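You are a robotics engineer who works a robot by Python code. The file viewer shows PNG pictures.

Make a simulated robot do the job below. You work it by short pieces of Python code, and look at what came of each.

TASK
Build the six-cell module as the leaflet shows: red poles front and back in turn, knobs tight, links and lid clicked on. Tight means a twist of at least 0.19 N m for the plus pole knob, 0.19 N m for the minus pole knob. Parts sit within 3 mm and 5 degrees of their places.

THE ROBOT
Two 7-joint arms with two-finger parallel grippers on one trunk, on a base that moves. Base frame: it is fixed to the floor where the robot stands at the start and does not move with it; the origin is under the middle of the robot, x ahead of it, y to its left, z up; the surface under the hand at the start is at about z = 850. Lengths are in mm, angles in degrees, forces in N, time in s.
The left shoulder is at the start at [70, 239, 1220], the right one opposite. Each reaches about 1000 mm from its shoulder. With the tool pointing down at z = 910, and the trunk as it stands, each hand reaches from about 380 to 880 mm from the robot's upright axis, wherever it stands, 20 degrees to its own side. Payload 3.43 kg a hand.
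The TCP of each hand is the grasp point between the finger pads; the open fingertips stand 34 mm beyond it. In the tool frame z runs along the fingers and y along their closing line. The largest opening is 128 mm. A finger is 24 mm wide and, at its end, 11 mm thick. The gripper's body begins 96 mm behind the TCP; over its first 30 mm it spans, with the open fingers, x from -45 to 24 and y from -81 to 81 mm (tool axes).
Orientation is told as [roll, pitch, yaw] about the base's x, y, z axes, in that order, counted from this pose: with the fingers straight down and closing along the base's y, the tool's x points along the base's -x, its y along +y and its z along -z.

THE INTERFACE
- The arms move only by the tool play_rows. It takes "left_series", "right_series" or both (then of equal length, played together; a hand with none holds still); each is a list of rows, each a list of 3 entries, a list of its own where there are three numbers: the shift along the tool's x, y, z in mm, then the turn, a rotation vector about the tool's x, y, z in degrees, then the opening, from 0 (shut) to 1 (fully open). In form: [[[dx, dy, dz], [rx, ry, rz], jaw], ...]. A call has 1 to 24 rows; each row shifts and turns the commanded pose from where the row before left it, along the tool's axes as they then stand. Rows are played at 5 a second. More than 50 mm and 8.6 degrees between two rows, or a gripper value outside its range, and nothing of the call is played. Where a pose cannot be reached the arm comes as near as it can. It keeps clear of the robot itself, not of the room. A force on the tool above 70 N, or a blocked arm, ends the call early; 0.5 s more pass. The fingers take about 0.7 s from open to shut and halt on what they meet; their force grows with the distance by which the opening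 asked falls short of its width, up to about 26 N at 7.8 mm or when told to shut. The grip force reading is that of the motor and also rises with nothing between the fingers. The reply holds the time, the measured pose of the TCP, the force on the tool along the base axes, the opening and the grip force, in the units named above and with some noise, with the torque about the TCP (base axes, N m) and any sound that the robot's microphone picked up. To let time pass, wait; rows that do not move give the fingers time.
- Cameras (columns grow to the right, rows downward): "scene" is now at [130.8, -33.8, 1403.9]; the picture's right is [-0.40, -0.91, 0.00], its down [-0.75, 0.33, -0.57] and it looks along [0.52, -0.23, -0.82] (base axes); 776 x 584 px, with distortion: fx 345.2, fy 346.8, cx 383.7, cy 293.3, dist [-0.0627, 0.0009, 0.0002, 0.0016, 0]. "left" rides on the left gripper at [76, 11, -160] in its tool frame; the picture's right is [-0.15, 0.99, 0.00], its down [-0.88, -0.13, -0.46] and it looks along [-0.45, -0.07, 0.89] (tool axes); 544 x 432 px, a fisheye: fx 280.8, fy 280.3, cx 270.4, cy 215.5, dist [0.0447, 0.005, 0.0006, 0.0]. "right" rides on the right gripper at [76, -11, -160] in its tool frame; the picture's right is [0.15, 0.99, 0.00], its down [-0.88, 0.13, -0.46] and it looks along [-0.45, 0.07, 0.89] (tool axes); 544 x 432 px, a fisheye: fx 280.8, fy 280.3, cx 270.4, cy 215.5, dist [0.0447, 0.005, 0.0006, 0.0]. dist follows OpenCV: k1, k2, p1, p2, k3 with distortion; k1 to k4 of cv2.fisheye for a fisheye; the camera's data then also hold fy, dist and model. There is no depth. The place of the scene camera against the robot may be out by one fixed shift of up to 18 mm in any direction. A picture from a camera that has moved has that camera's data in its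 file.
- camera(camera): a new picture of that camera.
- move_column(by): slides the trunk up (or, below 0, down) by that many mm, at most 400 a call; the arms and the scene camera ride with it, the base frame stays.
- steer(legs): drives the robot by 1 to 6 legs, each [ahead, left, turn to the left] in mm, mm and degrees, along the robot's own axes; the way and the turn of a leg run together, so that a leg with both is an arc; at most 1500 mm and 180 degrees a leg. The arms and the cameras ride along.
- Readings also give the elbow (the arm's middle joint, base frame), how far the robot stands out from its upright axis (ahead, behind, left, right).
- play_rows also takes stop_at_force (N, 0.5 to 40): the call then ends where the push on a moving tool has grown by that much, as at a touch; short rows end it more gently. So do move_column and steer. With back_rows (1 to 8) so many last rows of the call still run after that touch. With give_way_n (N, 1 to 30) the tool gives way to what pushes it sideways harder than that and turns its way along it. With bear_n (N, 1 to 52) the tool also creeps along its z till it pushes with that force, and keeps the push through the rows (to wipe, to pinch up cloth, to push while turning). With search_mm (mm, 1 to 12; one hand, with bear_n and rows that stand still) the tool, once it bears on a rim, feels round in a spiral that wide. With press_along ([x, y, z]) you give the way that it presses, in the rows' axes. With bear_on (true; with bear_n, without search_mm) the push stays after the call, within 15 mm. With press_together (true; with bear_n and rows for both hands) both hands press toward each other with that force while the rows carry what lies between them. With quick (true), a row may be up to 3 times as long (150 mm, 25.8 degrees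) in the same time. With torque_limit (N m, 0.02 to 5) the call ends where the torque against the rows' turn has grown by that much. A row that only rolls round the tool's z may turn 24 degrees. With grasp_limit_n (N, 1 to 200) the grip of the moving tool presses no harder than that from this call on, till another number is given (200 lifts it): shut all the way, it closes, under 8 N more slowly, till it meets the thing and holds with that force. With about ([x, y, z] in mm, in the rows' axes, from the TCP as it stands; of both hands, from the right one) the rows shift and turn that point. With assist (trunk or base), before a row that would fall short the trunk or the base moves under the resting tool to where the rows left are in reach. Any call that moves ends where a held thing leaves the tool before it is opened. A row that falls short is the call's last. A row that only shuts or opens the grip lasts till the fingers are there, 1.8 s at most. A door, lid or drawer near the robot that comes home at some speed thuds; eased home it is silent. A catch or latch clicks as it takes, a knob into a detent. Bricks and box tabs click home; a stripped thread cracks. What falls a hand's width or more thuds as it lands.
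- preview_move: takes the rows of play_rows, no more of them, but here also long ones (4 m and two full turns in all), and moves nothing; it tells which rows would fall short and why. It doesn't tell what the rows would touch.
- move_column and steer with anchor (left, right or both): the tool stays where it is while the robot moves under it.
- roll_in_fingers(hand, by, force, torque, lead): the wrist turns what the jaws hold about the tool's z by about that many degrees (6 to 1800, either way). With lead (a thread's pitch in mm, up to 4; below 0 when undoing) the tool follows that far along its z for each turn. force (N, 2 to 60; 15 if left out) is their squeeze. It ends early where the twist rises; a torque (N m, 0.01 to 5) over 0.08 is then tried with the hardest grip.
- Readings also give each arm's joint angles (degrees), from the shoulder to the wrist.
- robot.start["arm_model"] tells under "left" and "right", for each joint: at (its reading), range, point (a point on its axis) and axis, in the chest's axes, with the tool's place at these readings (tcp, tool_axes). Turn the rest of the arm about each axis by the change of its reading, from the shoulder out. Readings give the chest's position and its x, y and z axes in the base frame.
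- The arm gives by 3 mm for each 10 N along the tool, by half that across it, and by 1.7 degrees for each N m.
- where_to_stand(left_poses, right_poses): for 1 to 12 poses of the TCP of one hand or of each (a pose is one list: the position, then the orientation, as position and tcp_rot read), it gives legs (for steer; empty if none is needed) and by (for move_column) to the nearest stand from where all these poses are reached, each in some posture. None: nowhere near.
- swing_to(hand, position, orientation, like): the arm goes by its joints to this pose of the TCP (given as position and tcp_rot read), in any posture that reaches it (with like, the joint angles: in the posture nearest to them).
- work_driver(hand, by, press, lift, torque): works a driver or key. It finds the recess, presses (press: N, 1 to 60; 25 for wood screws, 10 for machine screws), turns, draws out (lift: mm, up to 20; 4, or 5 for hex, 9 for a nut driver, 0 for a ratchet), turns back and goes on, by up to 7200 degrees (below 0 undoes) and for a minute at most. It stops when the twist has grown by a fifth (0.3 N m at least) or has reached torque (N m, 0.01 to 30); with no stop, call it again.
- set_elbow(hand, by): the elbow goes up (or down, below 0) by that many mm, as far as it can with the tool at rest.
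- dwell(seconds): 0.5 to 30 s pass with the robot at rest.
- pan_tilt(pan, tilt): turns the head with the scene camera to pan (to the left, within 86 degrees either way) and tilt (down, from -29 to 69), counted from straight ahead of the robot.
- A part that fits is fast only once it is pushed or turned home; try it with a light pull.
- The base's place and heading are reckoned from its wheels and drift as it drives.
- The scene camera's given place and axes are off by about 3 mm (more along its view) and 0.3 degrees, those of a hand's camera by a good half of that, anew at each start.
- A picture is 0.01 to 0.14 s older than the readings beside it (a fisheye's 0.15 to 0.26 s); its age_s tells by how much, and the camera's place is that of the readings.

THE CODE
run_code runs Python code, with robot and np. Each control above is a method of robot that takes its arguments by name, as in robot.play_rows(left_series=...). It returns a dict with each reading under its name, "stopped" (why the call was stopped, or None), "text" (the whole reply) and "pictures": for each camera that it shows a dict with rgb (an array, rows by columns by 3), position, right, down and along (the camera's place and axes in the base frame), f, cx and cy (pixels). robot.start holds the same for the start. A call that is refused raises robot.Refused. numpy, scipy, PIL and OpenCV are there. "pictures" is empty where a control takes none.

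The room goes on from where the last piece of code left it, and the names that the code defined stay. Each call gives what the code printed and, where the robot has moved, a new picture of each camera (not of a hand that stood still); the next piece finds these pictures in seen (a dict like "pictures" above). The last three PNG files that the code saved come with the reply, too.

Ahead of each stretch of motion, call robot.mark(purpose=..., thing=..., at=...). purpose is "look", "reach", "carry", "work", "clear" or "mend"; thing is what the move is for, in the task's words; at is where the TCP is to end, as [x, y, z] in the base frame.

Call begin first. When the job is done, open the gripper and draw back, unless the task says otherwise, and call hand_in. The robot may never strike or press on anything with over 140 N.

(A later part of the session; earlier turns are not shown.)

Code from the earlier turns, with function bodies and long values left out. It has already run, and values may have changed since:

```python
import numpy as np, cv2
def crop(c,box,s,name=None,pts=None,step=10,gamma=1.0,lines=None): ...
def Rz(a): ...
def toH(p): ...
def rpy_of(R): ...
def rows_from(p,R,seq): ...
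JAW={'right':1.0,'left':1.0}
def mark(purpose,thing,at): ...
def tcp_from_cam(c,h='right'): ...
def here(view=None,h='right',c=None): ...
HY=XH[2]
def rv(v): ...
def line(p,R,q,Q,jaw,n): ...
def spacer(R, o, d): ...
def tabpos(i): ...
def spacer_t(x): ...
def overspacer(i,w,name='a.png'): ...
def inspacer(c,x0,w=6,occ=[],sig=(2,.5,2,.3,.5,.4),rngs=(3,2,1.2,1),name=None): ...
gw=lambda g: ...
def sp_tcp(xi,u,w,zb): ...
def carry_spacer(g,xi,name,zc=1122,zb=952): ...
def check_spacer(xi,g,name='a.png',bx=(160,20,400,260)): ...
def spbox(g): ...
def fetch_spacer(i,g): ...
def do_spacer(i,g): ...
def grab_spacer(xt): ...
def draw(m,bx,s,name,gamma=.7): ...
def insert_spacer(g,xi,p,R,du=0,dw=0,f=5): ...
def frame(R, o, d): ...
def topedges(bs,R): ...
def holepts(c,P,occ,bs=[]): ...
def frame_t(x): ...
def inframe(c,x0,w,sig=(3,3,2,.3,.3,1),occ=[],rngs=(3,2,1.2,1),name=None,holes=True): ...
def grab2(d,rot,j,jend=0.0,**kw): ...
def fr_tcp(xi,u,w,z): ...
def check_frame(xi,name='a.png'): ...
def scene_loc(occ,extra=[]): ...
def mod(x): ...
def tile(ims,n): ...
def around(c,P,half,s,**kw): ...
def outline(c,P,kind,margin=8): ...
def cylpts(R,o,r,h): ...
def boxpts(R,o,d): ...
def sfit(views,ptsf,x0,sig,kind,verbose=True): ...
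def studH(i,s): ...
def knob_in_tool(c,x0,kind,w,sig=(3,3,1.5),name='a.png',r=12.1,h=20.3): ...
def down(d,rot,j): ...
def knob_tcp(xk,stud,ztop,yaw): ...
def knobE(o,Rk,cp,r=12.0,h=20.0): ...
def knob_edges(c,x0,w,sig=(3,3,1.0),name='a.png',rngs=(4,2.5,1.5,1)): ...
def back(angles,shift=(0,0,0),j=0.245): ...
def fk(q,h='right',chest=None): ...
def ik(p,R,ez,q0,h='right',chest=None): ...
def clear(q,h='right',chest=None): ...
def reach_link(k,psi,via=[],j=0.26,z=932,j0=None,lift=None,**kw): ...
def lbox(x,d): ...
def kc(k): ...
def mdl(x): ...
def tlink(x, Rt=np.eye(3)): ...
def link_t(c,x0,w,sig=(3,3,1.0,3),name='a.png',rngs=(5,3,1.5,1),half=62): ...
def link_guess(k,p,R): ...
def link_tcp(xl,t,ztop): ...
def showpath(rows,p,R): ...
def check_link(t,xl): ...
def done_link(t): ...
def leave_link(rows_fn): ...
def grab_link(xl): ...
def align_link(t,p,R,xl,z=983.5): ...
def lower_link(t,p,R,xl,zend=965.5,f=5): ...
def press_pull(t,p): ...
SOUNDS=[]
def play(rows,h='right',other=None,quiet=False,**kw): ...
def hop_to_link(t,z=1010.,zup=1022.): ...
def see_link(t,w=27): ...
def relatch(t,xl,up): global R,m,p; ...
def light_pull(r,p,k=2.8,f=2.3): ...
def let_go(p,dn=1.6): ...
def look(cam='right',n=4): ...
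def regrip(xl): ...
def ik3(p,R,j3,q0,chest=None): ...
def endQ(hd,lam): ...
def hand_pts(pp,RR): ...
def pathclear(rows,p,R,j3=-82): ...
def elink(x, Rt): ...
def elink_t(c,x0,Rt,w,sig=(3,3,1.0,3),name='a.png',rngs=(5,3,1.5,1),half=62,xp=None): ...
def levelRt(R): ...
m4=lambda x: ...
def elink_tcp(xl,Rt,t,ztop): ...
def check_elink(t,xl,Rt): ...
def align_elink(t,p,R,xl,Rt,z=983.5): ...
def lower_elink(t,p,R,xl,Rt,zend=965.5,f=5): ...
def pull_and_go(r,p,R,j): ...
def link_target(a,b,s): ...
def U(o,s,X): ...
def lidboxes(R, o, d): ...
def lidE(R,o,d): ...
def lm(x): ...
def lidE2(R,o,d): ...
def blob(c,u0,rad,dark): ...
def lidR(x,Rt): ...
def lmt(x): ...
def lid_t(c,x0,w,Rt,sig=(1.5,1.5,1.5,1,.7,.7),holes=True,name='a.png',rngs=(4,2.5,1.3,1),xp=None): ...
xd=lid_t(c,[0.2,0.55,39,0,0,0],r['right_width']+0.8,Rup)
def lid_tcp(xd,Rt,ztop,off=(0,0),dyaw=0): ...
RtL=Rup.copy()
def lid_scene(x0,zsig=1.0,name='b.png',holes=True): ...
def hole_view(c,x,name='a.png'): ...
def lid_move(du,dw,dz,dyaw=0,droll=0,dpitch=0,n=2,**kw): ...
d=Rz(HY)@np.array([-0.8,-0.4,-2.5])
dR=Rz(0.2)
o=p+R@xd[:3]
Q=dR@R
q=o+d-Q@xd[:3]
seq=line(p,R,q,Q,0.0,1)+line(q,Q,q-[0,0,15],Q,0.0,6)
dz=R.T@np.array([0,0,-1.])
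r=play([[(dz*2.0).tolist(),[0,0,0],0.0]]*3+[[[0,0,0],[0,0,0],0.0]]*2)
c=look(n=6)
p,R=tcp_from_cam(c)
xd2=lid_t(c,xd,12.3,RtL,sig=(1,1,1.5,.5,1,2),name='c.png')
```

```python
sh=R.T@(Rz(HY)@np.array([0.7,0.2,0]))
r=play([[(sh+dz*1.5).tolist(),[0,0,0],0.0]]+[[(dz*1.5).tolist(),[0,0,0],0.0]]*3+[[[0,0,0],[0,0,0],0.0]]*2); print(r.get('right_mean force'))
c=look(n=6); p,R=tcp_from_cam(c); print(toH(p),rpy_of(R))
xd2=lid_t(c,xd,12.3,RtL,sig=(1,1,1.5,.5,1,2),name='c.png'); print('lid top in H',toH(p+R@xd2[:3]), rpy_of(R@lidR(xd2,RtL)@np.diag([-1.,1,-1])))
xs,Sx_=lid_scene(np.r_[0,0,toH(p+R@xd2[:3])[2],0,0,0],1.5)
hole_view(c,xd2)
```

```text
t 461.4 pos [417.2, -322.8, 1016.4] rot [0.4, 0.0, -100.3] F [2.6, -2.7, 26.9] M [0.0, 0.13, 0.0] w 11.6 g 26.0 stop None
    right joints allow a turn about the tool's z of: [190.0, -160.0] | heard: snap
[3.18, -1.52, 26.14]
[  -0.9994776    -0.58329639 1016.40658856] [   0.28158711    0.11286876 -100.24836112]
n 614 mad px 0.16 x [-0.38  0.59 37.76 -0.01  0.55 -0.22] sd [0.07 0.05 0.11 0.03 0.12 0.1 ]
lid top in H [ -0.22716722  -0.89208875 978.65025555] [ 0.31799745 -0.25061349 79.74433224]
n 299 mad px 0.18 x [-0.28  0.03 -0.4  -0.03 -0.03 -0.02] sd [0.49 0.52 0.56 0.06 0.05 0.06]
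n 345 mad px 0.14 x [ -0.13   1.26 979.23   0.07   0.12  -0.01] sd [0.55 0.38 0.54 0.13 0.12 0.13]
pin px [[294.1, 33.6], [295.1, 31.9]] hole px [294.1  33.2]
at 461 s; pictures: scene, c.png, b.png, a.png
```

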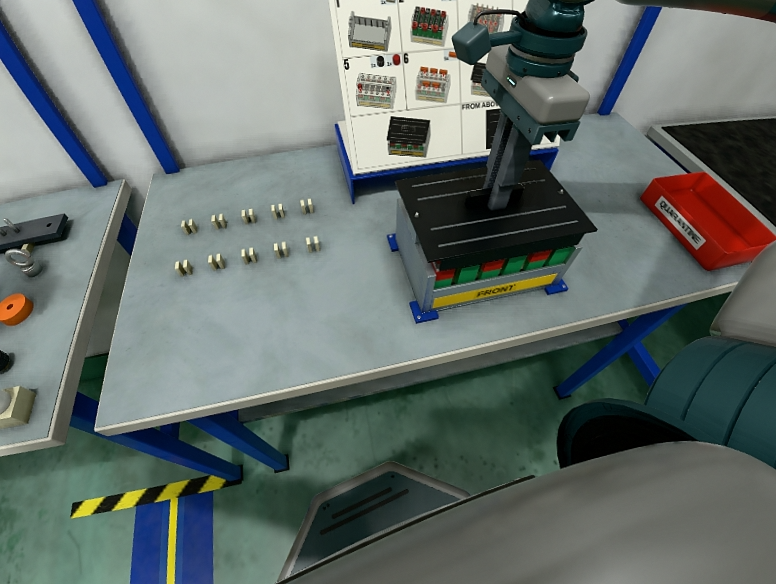

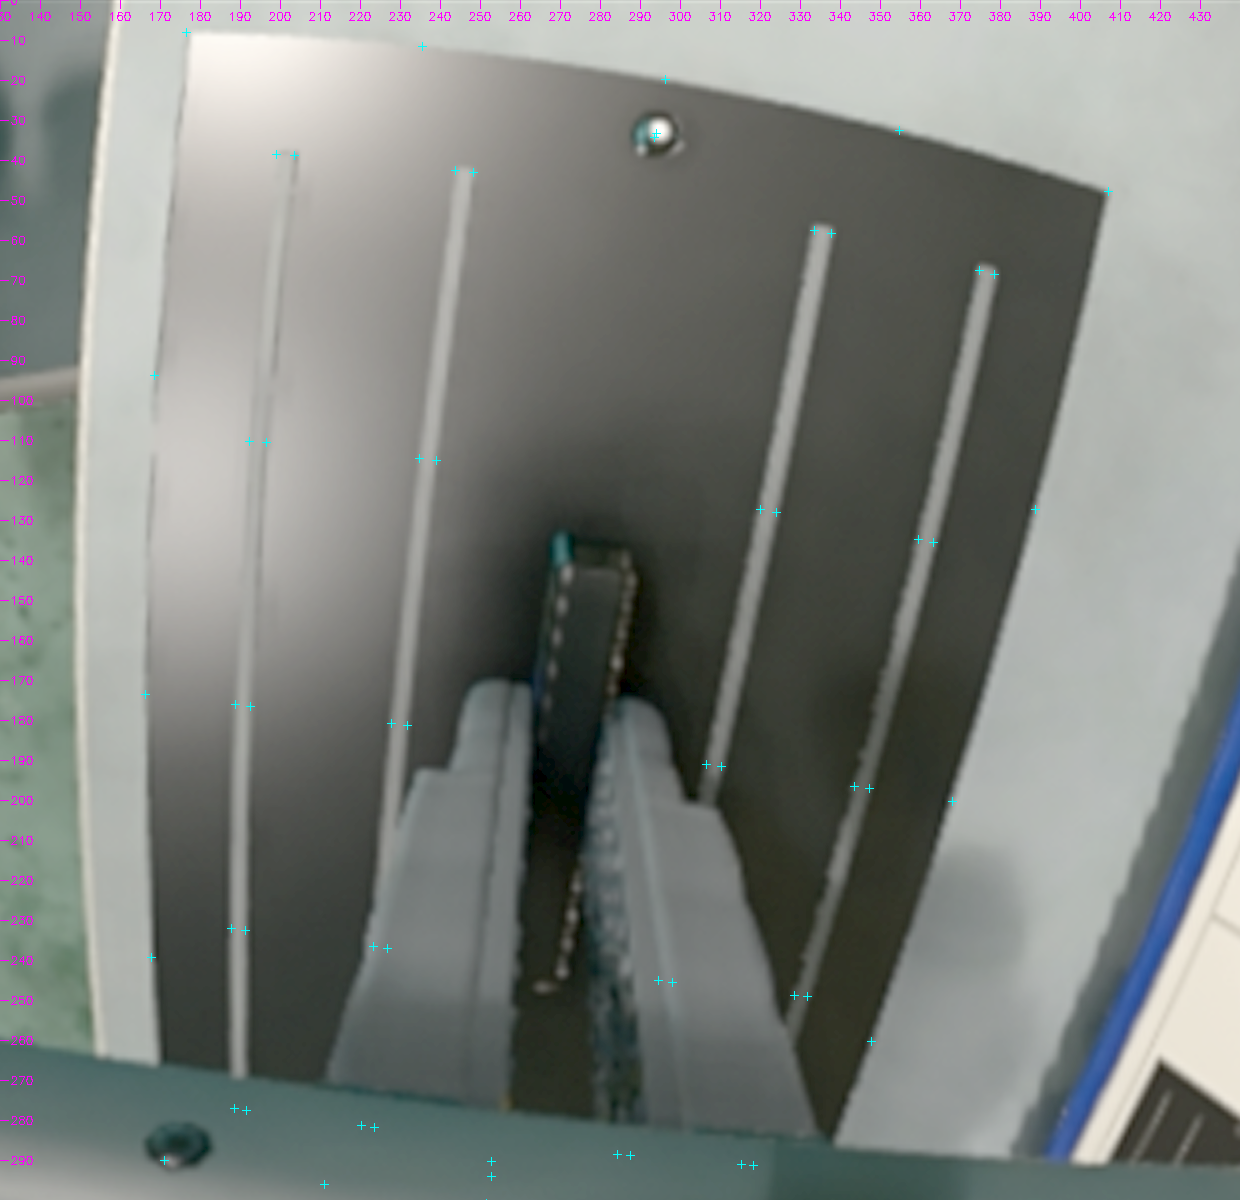

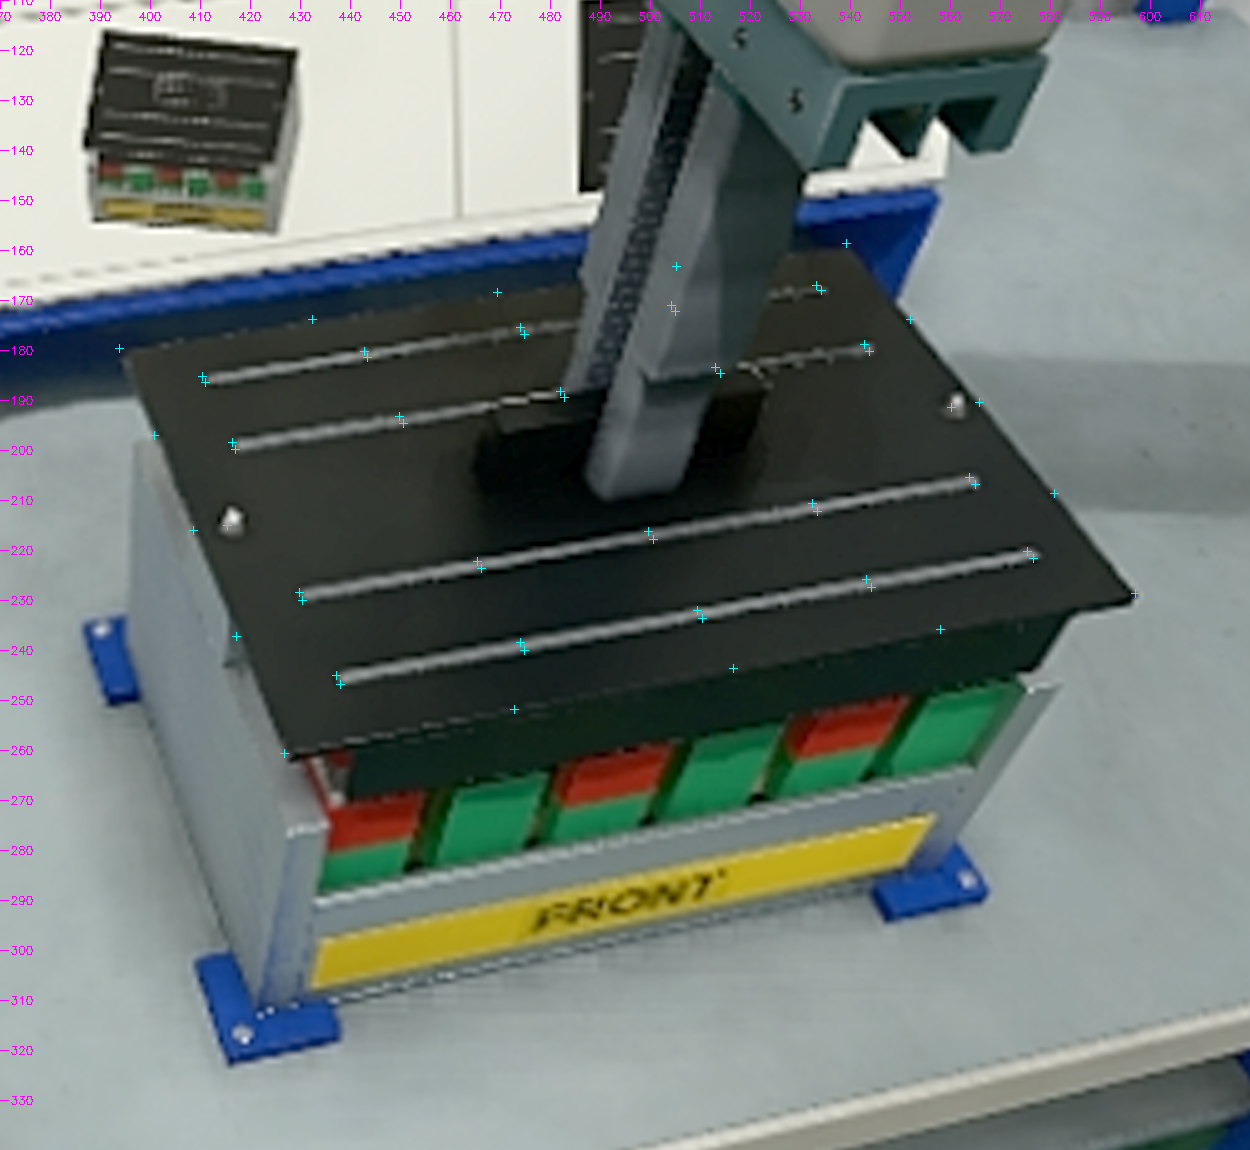

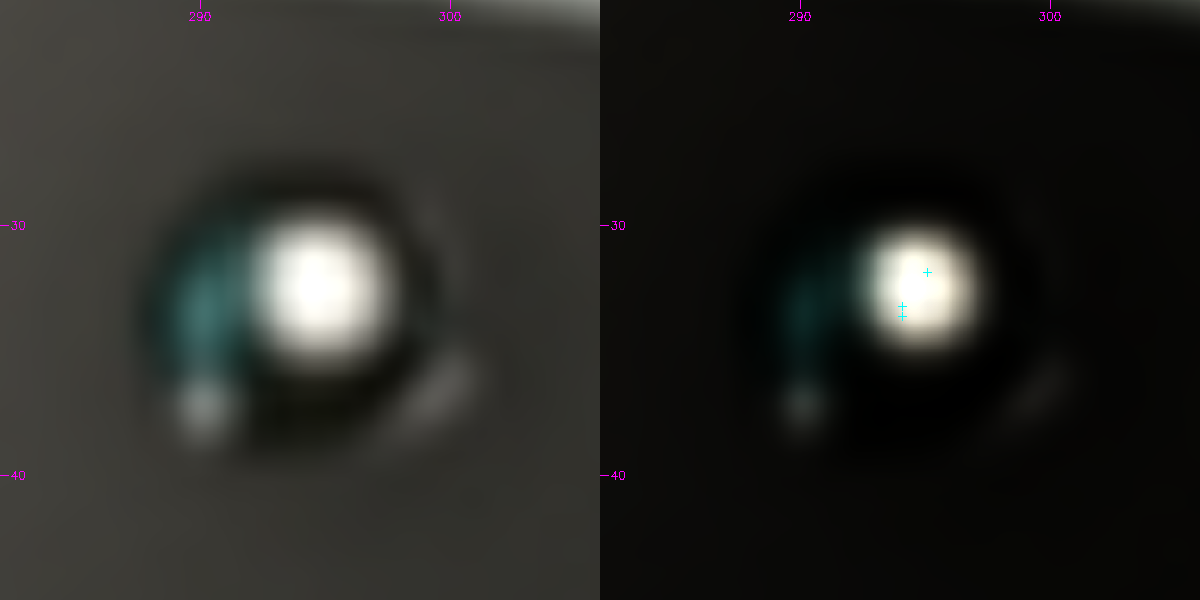

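```python
import inspect
print(dz, here())
print(SOUNDS[-8:])
```

```text
[-0.00093629 -0.00193331  0.99999769] (array([ 417.13267726, -323.67423012, 1016.40658856]), array([[ 0.17791505,  0.98403218,  0.00518667],
       [ 0.98404388, -0.17792278,  0.00106409],
       [ 0.00196993,  0.00491459, -0.99998598]]))
[(387.1, 'heard: pop'), (390.0, 'heard: snap'), (399.4, 'heard: snap'), (406.5, 'heard: pop'), (409.8, 'heard: snap'), (425.9, 'heard: snap'), (440.6, 'heard: snap'), (461.4, 'heard: snap')]
at 461 s; pictures: none, as the robot has not moved
```

```python
print(JAW)
j=JAW['right']
mark('work','lid',[417,-323.5,1018])
up=lambda d:[list(map(float,-d*dz)),[0,0,0],j]
still=[[0,0,0],[0,0,0],j]
r=play([up(4.5),up(4.5),still,still,still])
print(r['text'])
```

```text
{'right': 0.0, 'left': 1.0}
t 462.5 pos [417.3, -322.9, 1016.4] rot [0.2, 0.0, -100.2] F [2.1, 2.4, 2.5] M [-0.1, 0.1, -0.06] w 11.5 g 25.7 stop None
    right joints allow a turn about the tool's z of: [190.0, -160.0]
time: 462.5
left_position: [560.5, 467.4, 1077.1]
left_tcp_rot: [0.0, 0.1, 0.0]
left_wrist_force: [0.0, -0.1, 0.3]
left_mean force: [0.03, 0.1, -0.39]
left_moment: [-0.02, 0.0, 0.0]
left_width: 127.8
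left_grip_force: 0.0
left_joint angles: [112.5, 63.6, -90.3, 93.9, 101.7, -109.0, 32.3]
left_elbow: [274.0, 605.3, 1200.1]
right_position: [417.3, -322.9, 1016.4]
right_tcp_rot: [0.2, 0.0, -100.2]
right_wrist_force: [2.1, 2.4, 2.5]
right_mean force: [0.98, 2.42, 4.18]
right_moment: [-0.1, 0.1, -0.06]
right_width: 11.5
right_grip_force: 25.7
right_joint angles: [134.0, 63.9, -117.0, 132.1, -68.0, 87.7, -16.4]
right_elbow: [236.1, -608.5, 1252.7]
right joints allow a turn about the tool's z of: [190.0, -160.0]
trunk travel left (down, up): [-596.0, 344.0]
robot x, y, heading: [-3.1, 2.2, -0.0]
stands out: [617.0, 299.0, 681.0, 688.0]
chest position: [3.5, 0.9, 1114.8]
chest axes: [[1.0, 0.0001, -0.0032], [-0.0001, 1.0, -0.0008], [0.0032, 0.0008, 1.0]]
head pan, tilt: [-23.8, 55.3]
at 463 s; pictures: scene
```

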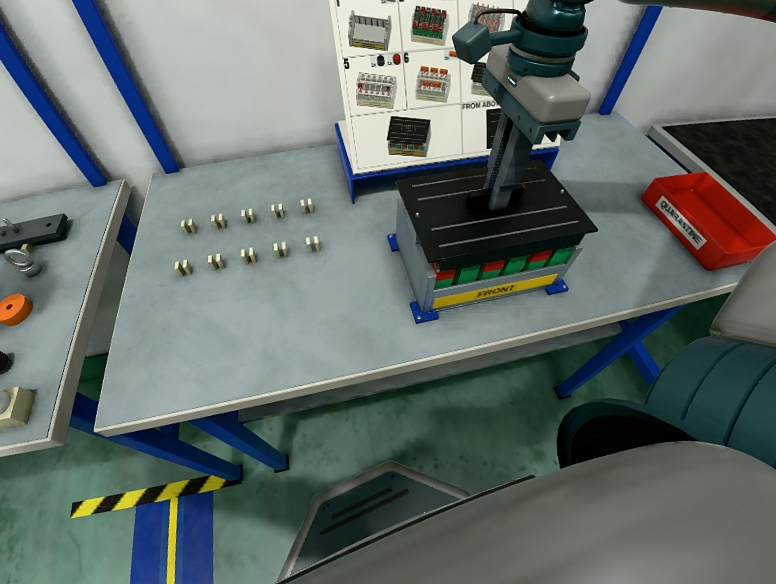

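```python
r=play([up(3.5),still,still,still,still])
print(r['right_mean force'], r['right_position'], SOUNDS[-2:])
```

```text
t 463.6 pos [417.3, -322.9, 1016.4] rot [0.1, 0.0, -100.2] F [2.4, 4.2, -6.8] M [-0.02, -0.05, 0.0] w 11.5 g 26.0 stop None
    right joints allow a turn about the tool's z of: [190.0, -160.0]
[2.54, 4.49, -6.31] [417.3, -322.9, 1016.4] [(440.6, 'heard: snap'), (461.4, 'heard: snap')]
at 464 s; pictures: scene
```

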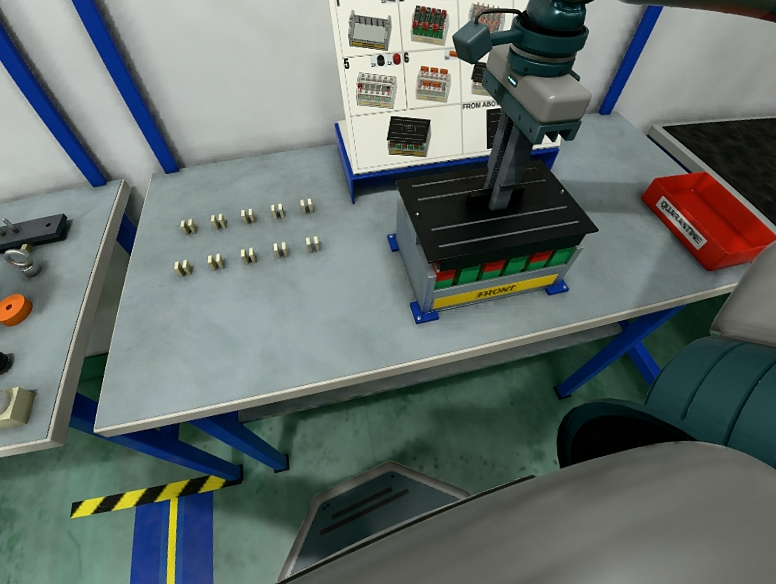

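```python
p,R=here()
d=R.T@np.array([0.35,0.6,-2.2])
rows0=[[list(map(float,d)),[0,0,0],0.0],[[0,0,0],[0,0,0],0.0],[[0,0,0],[0,0,0],0.28]]
jaws=[0.35,0.5,0.7,0.9,1.0,1.0]
steps=[12,25,32,32,25,12]
rows1=[[list(map(float,-s*dz)),[0,0,0],jw] for s,jw in zip(steps,jaws)]
pv=robot.preview_move(right_series=rows0+rows1); print(pv['text'][:400])
mark('clear','lid',[417.3,-322.9,1016.4+sum(steps)])
r=play(rows0)
print(r['right_width'],r['right_wrist_force'])
if r['right_width']>25 and not any('pop' in s[1] and s[0]>461 for s in SOUNDS):
    r=play(rows1)
print(SOUNDS[-3:])
```

```text
every row is in reach
t 464.5 pos [419.3, -323.2, 1015.1] rot [0.1, 0.0, -100.2] F [-0.1, 0.0, -0.1] M [0.0, -0.01, 0.02] w 35.5 g 0.1 stop None
    right joints allow a turn about the tool's z of: [190.0, -160.0]
35.5 [-0.1, 0.0, -0.1]
t 466.2 pos [417.7, -325.2, 1155.3] rot [0.0, 0.1, -100.3] F [0.6, -0.1, -0.2] M [0.01, 0.01, -0.02] w 128.0 g 0.0 stop None
    right joints allow a turn about the tool's z of: [200.0, -160.0]
[(425.9, 'heard: snap'), (440.6, 'heard: snap'), (461.4, 'heard: snap')]
at 466 s; pictures: scene, right
```

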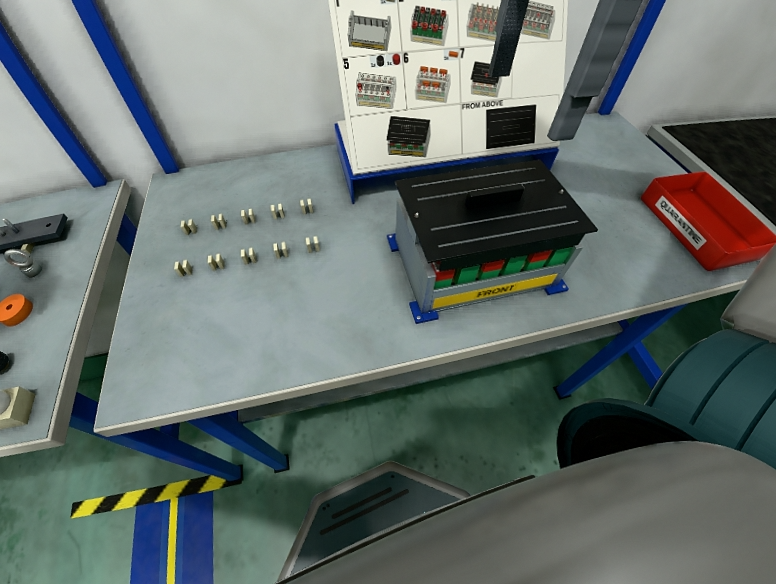

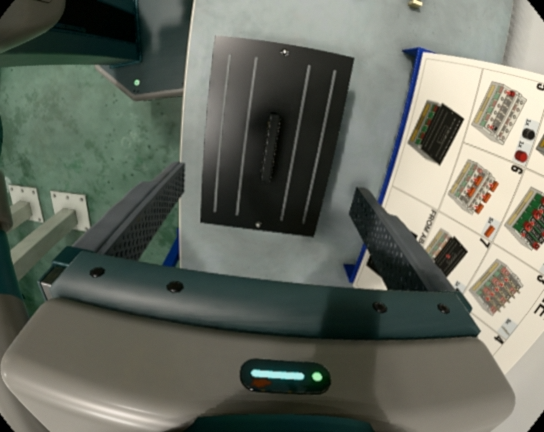

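```python
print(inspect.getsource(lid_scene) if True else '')
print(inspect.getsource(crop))
cs=look('scene',8); cr=look('right',8)
from PIL import Image
Image.fromarray(cs['rgb']).crop((370,140,620,340)).resize((1250,1000),Image.LANCZOS).point(lambda v:int(255*(v/255)**0.65)).save('final_scene.png')
Image.fromarray(cr['rgb']).crop((170,15,390,255)).resize((990,1080),Image.LANCZOS).point(lambda v:int(255*(v/255)**0.7)).save('final_hand.png')
try:
    print(lid_scene(np.r_[0,0,979,0,0,0],1.5))
except Exception as e: print('fit failed',e)
print(SOUNDS[-3:])
```

```text
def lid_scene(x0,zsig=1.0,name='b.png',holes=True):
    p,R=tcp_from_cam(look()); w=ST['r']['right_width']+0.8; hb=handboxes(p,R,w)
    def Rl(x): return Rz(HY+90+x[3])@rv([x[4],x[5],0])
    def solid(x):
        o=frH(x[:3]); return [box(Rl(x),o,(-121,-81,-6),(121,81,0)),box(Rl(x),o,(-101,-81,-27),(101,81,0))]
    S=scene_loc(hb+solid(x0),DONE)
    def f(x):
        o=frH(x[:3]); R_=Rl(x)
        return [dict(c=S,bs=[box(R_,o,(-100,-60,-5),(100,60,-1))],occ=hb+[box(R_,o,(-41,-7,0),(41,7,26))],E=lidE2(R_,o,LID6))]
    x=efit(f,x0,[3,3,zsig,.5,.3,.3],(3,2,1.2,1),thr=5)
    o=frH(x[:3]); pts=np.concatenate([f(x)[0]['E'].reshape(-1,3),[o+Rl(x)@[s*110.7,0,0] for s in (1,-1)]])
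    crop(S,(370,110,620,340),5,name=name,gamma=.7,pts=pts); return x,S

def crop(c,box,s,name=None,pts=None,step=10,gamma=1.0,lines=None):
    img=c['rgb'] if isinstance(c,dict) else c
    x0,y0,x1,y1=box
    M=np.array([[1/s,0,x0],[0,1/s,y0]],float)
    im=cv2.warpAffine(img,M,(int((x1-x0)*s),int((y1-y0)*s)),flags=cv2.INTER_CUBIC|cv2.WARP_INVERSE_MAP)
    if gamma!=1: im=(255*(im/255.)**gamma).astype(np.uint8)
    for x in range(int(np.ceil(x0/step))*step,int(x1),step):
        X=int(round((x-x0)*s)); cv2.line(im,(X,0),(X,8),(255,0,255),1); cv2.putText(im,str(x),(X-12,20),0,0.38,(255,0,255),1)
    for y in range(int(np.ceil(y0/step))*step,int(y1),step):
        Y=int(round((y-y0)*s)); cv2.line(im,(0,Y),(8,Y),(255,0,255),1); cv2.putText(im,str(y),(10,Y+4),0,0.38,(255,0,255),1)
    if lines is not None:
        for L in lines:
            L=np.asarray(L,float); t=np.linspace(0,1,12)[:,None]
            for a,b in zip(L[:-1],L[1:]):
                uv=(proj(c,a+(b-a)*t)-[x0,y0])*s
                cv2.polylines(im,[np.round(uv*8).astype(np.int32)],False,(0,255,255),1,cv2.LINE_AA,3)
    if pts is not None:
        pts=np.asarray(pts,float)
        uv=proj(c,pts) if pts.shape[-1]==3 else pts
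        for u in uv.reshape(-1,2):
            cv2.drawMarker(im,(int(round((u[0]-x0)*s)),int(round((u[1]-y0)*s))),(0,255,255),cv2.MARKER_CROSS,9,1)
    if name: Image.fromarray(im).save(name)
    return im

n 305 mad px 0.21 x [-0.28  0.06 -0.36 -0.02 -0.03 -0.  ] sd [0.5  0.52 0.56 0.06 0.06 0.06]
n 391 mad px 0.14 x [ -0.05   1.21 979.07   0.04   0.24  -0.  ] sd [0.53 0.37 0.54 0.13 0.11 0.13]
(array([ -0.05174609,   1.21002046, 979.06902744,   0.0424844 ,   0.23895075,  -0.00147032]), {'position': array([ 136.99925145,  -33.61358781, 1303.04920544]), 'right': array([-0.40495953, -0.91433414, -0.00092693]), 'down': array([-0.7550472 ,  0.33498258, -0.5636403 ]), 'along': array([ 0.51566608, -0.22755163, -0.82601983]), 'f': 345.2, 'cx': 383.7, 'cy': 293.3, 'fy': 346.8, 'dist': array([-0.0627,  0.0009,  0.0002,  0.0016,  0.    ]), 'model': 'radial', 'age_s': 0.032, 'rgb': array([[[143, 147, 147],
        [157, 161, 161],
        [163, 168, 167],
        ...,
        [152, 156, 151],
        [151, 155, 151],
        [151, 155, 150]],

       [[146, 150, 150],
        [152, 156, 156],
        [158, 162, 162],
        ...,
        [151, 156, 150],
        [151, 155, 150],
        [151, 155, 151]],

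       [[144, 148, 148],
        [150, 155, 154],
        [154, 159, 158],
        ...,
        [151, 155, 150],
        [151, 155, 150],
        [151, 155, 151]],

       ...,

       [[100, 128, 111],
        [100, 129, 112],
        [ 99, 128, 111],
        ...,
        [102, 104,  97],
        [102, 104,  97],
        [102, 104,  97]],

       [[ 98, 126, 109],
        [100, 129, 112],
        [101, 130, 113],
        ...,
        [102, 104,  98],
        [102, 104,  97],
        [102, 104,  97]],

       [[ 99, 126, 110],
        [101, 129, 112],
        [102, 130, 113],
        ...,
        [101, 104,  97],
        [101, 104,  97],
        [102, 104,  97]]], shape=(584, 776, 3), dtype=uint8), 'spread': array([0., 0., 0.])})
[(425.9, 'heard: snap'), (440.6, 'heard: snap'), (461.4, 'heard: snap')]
at 466 s; pictures: final_scene.png, final_hand.png, b.png
```

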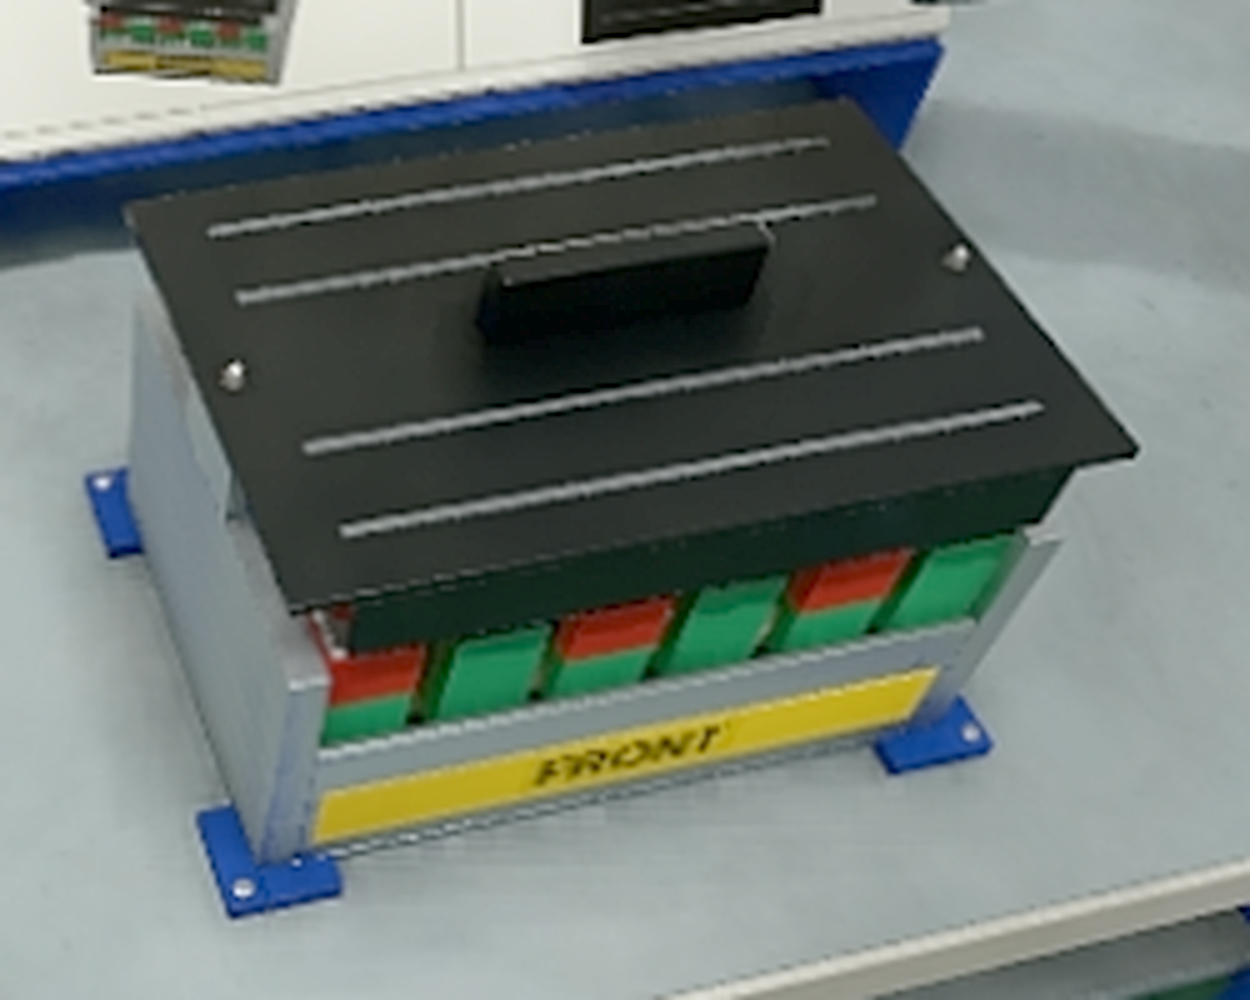

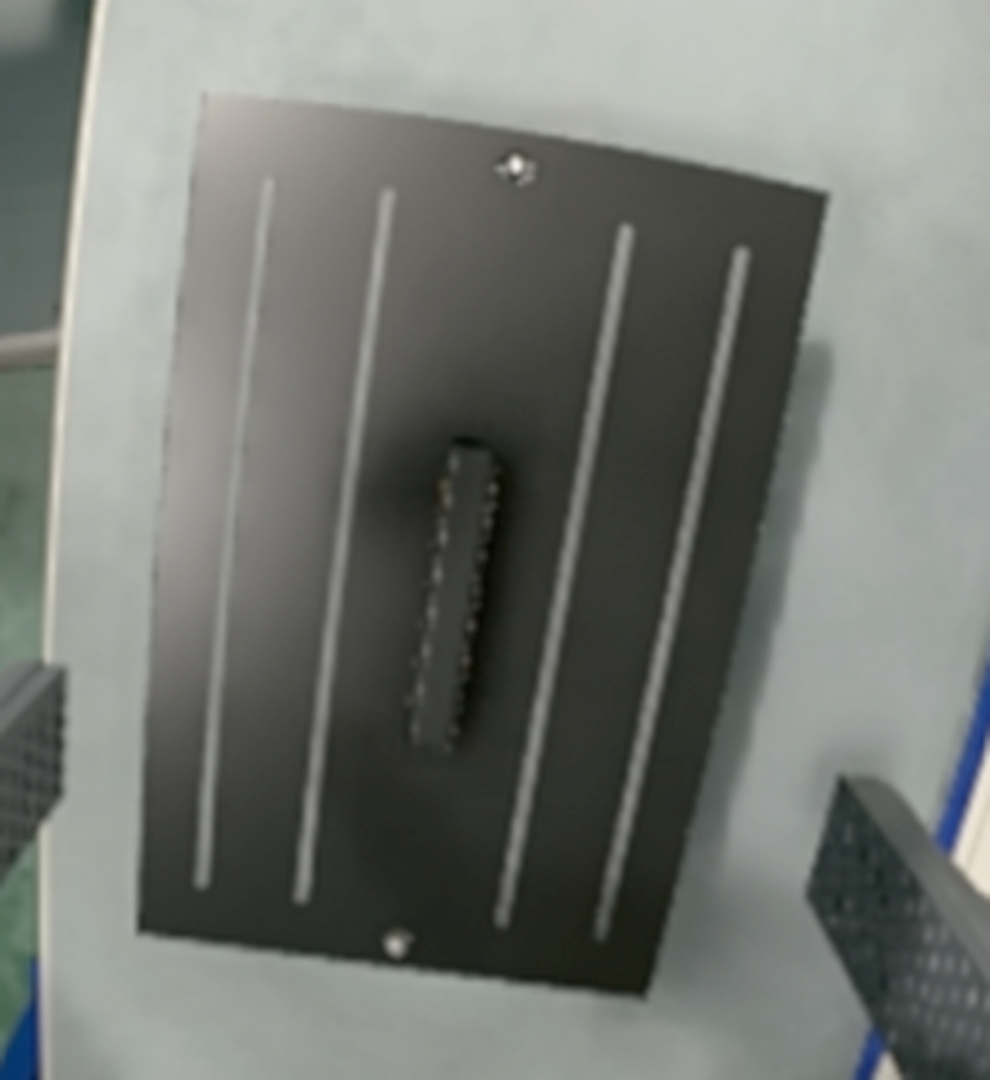

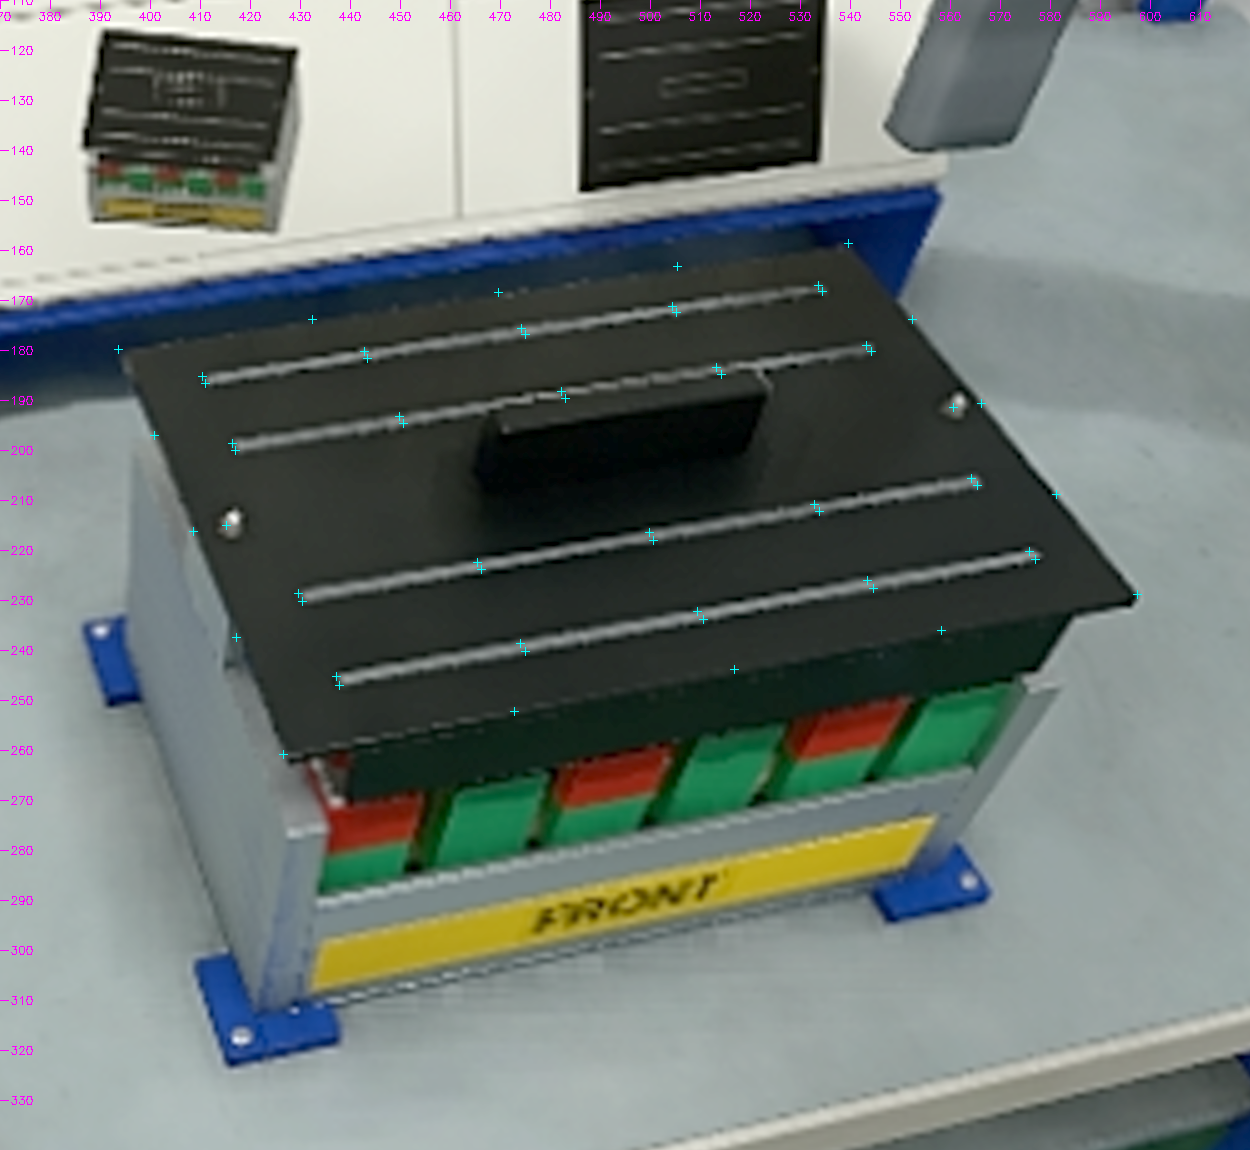

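Request:
hand_in()

```text
Handed in.
```

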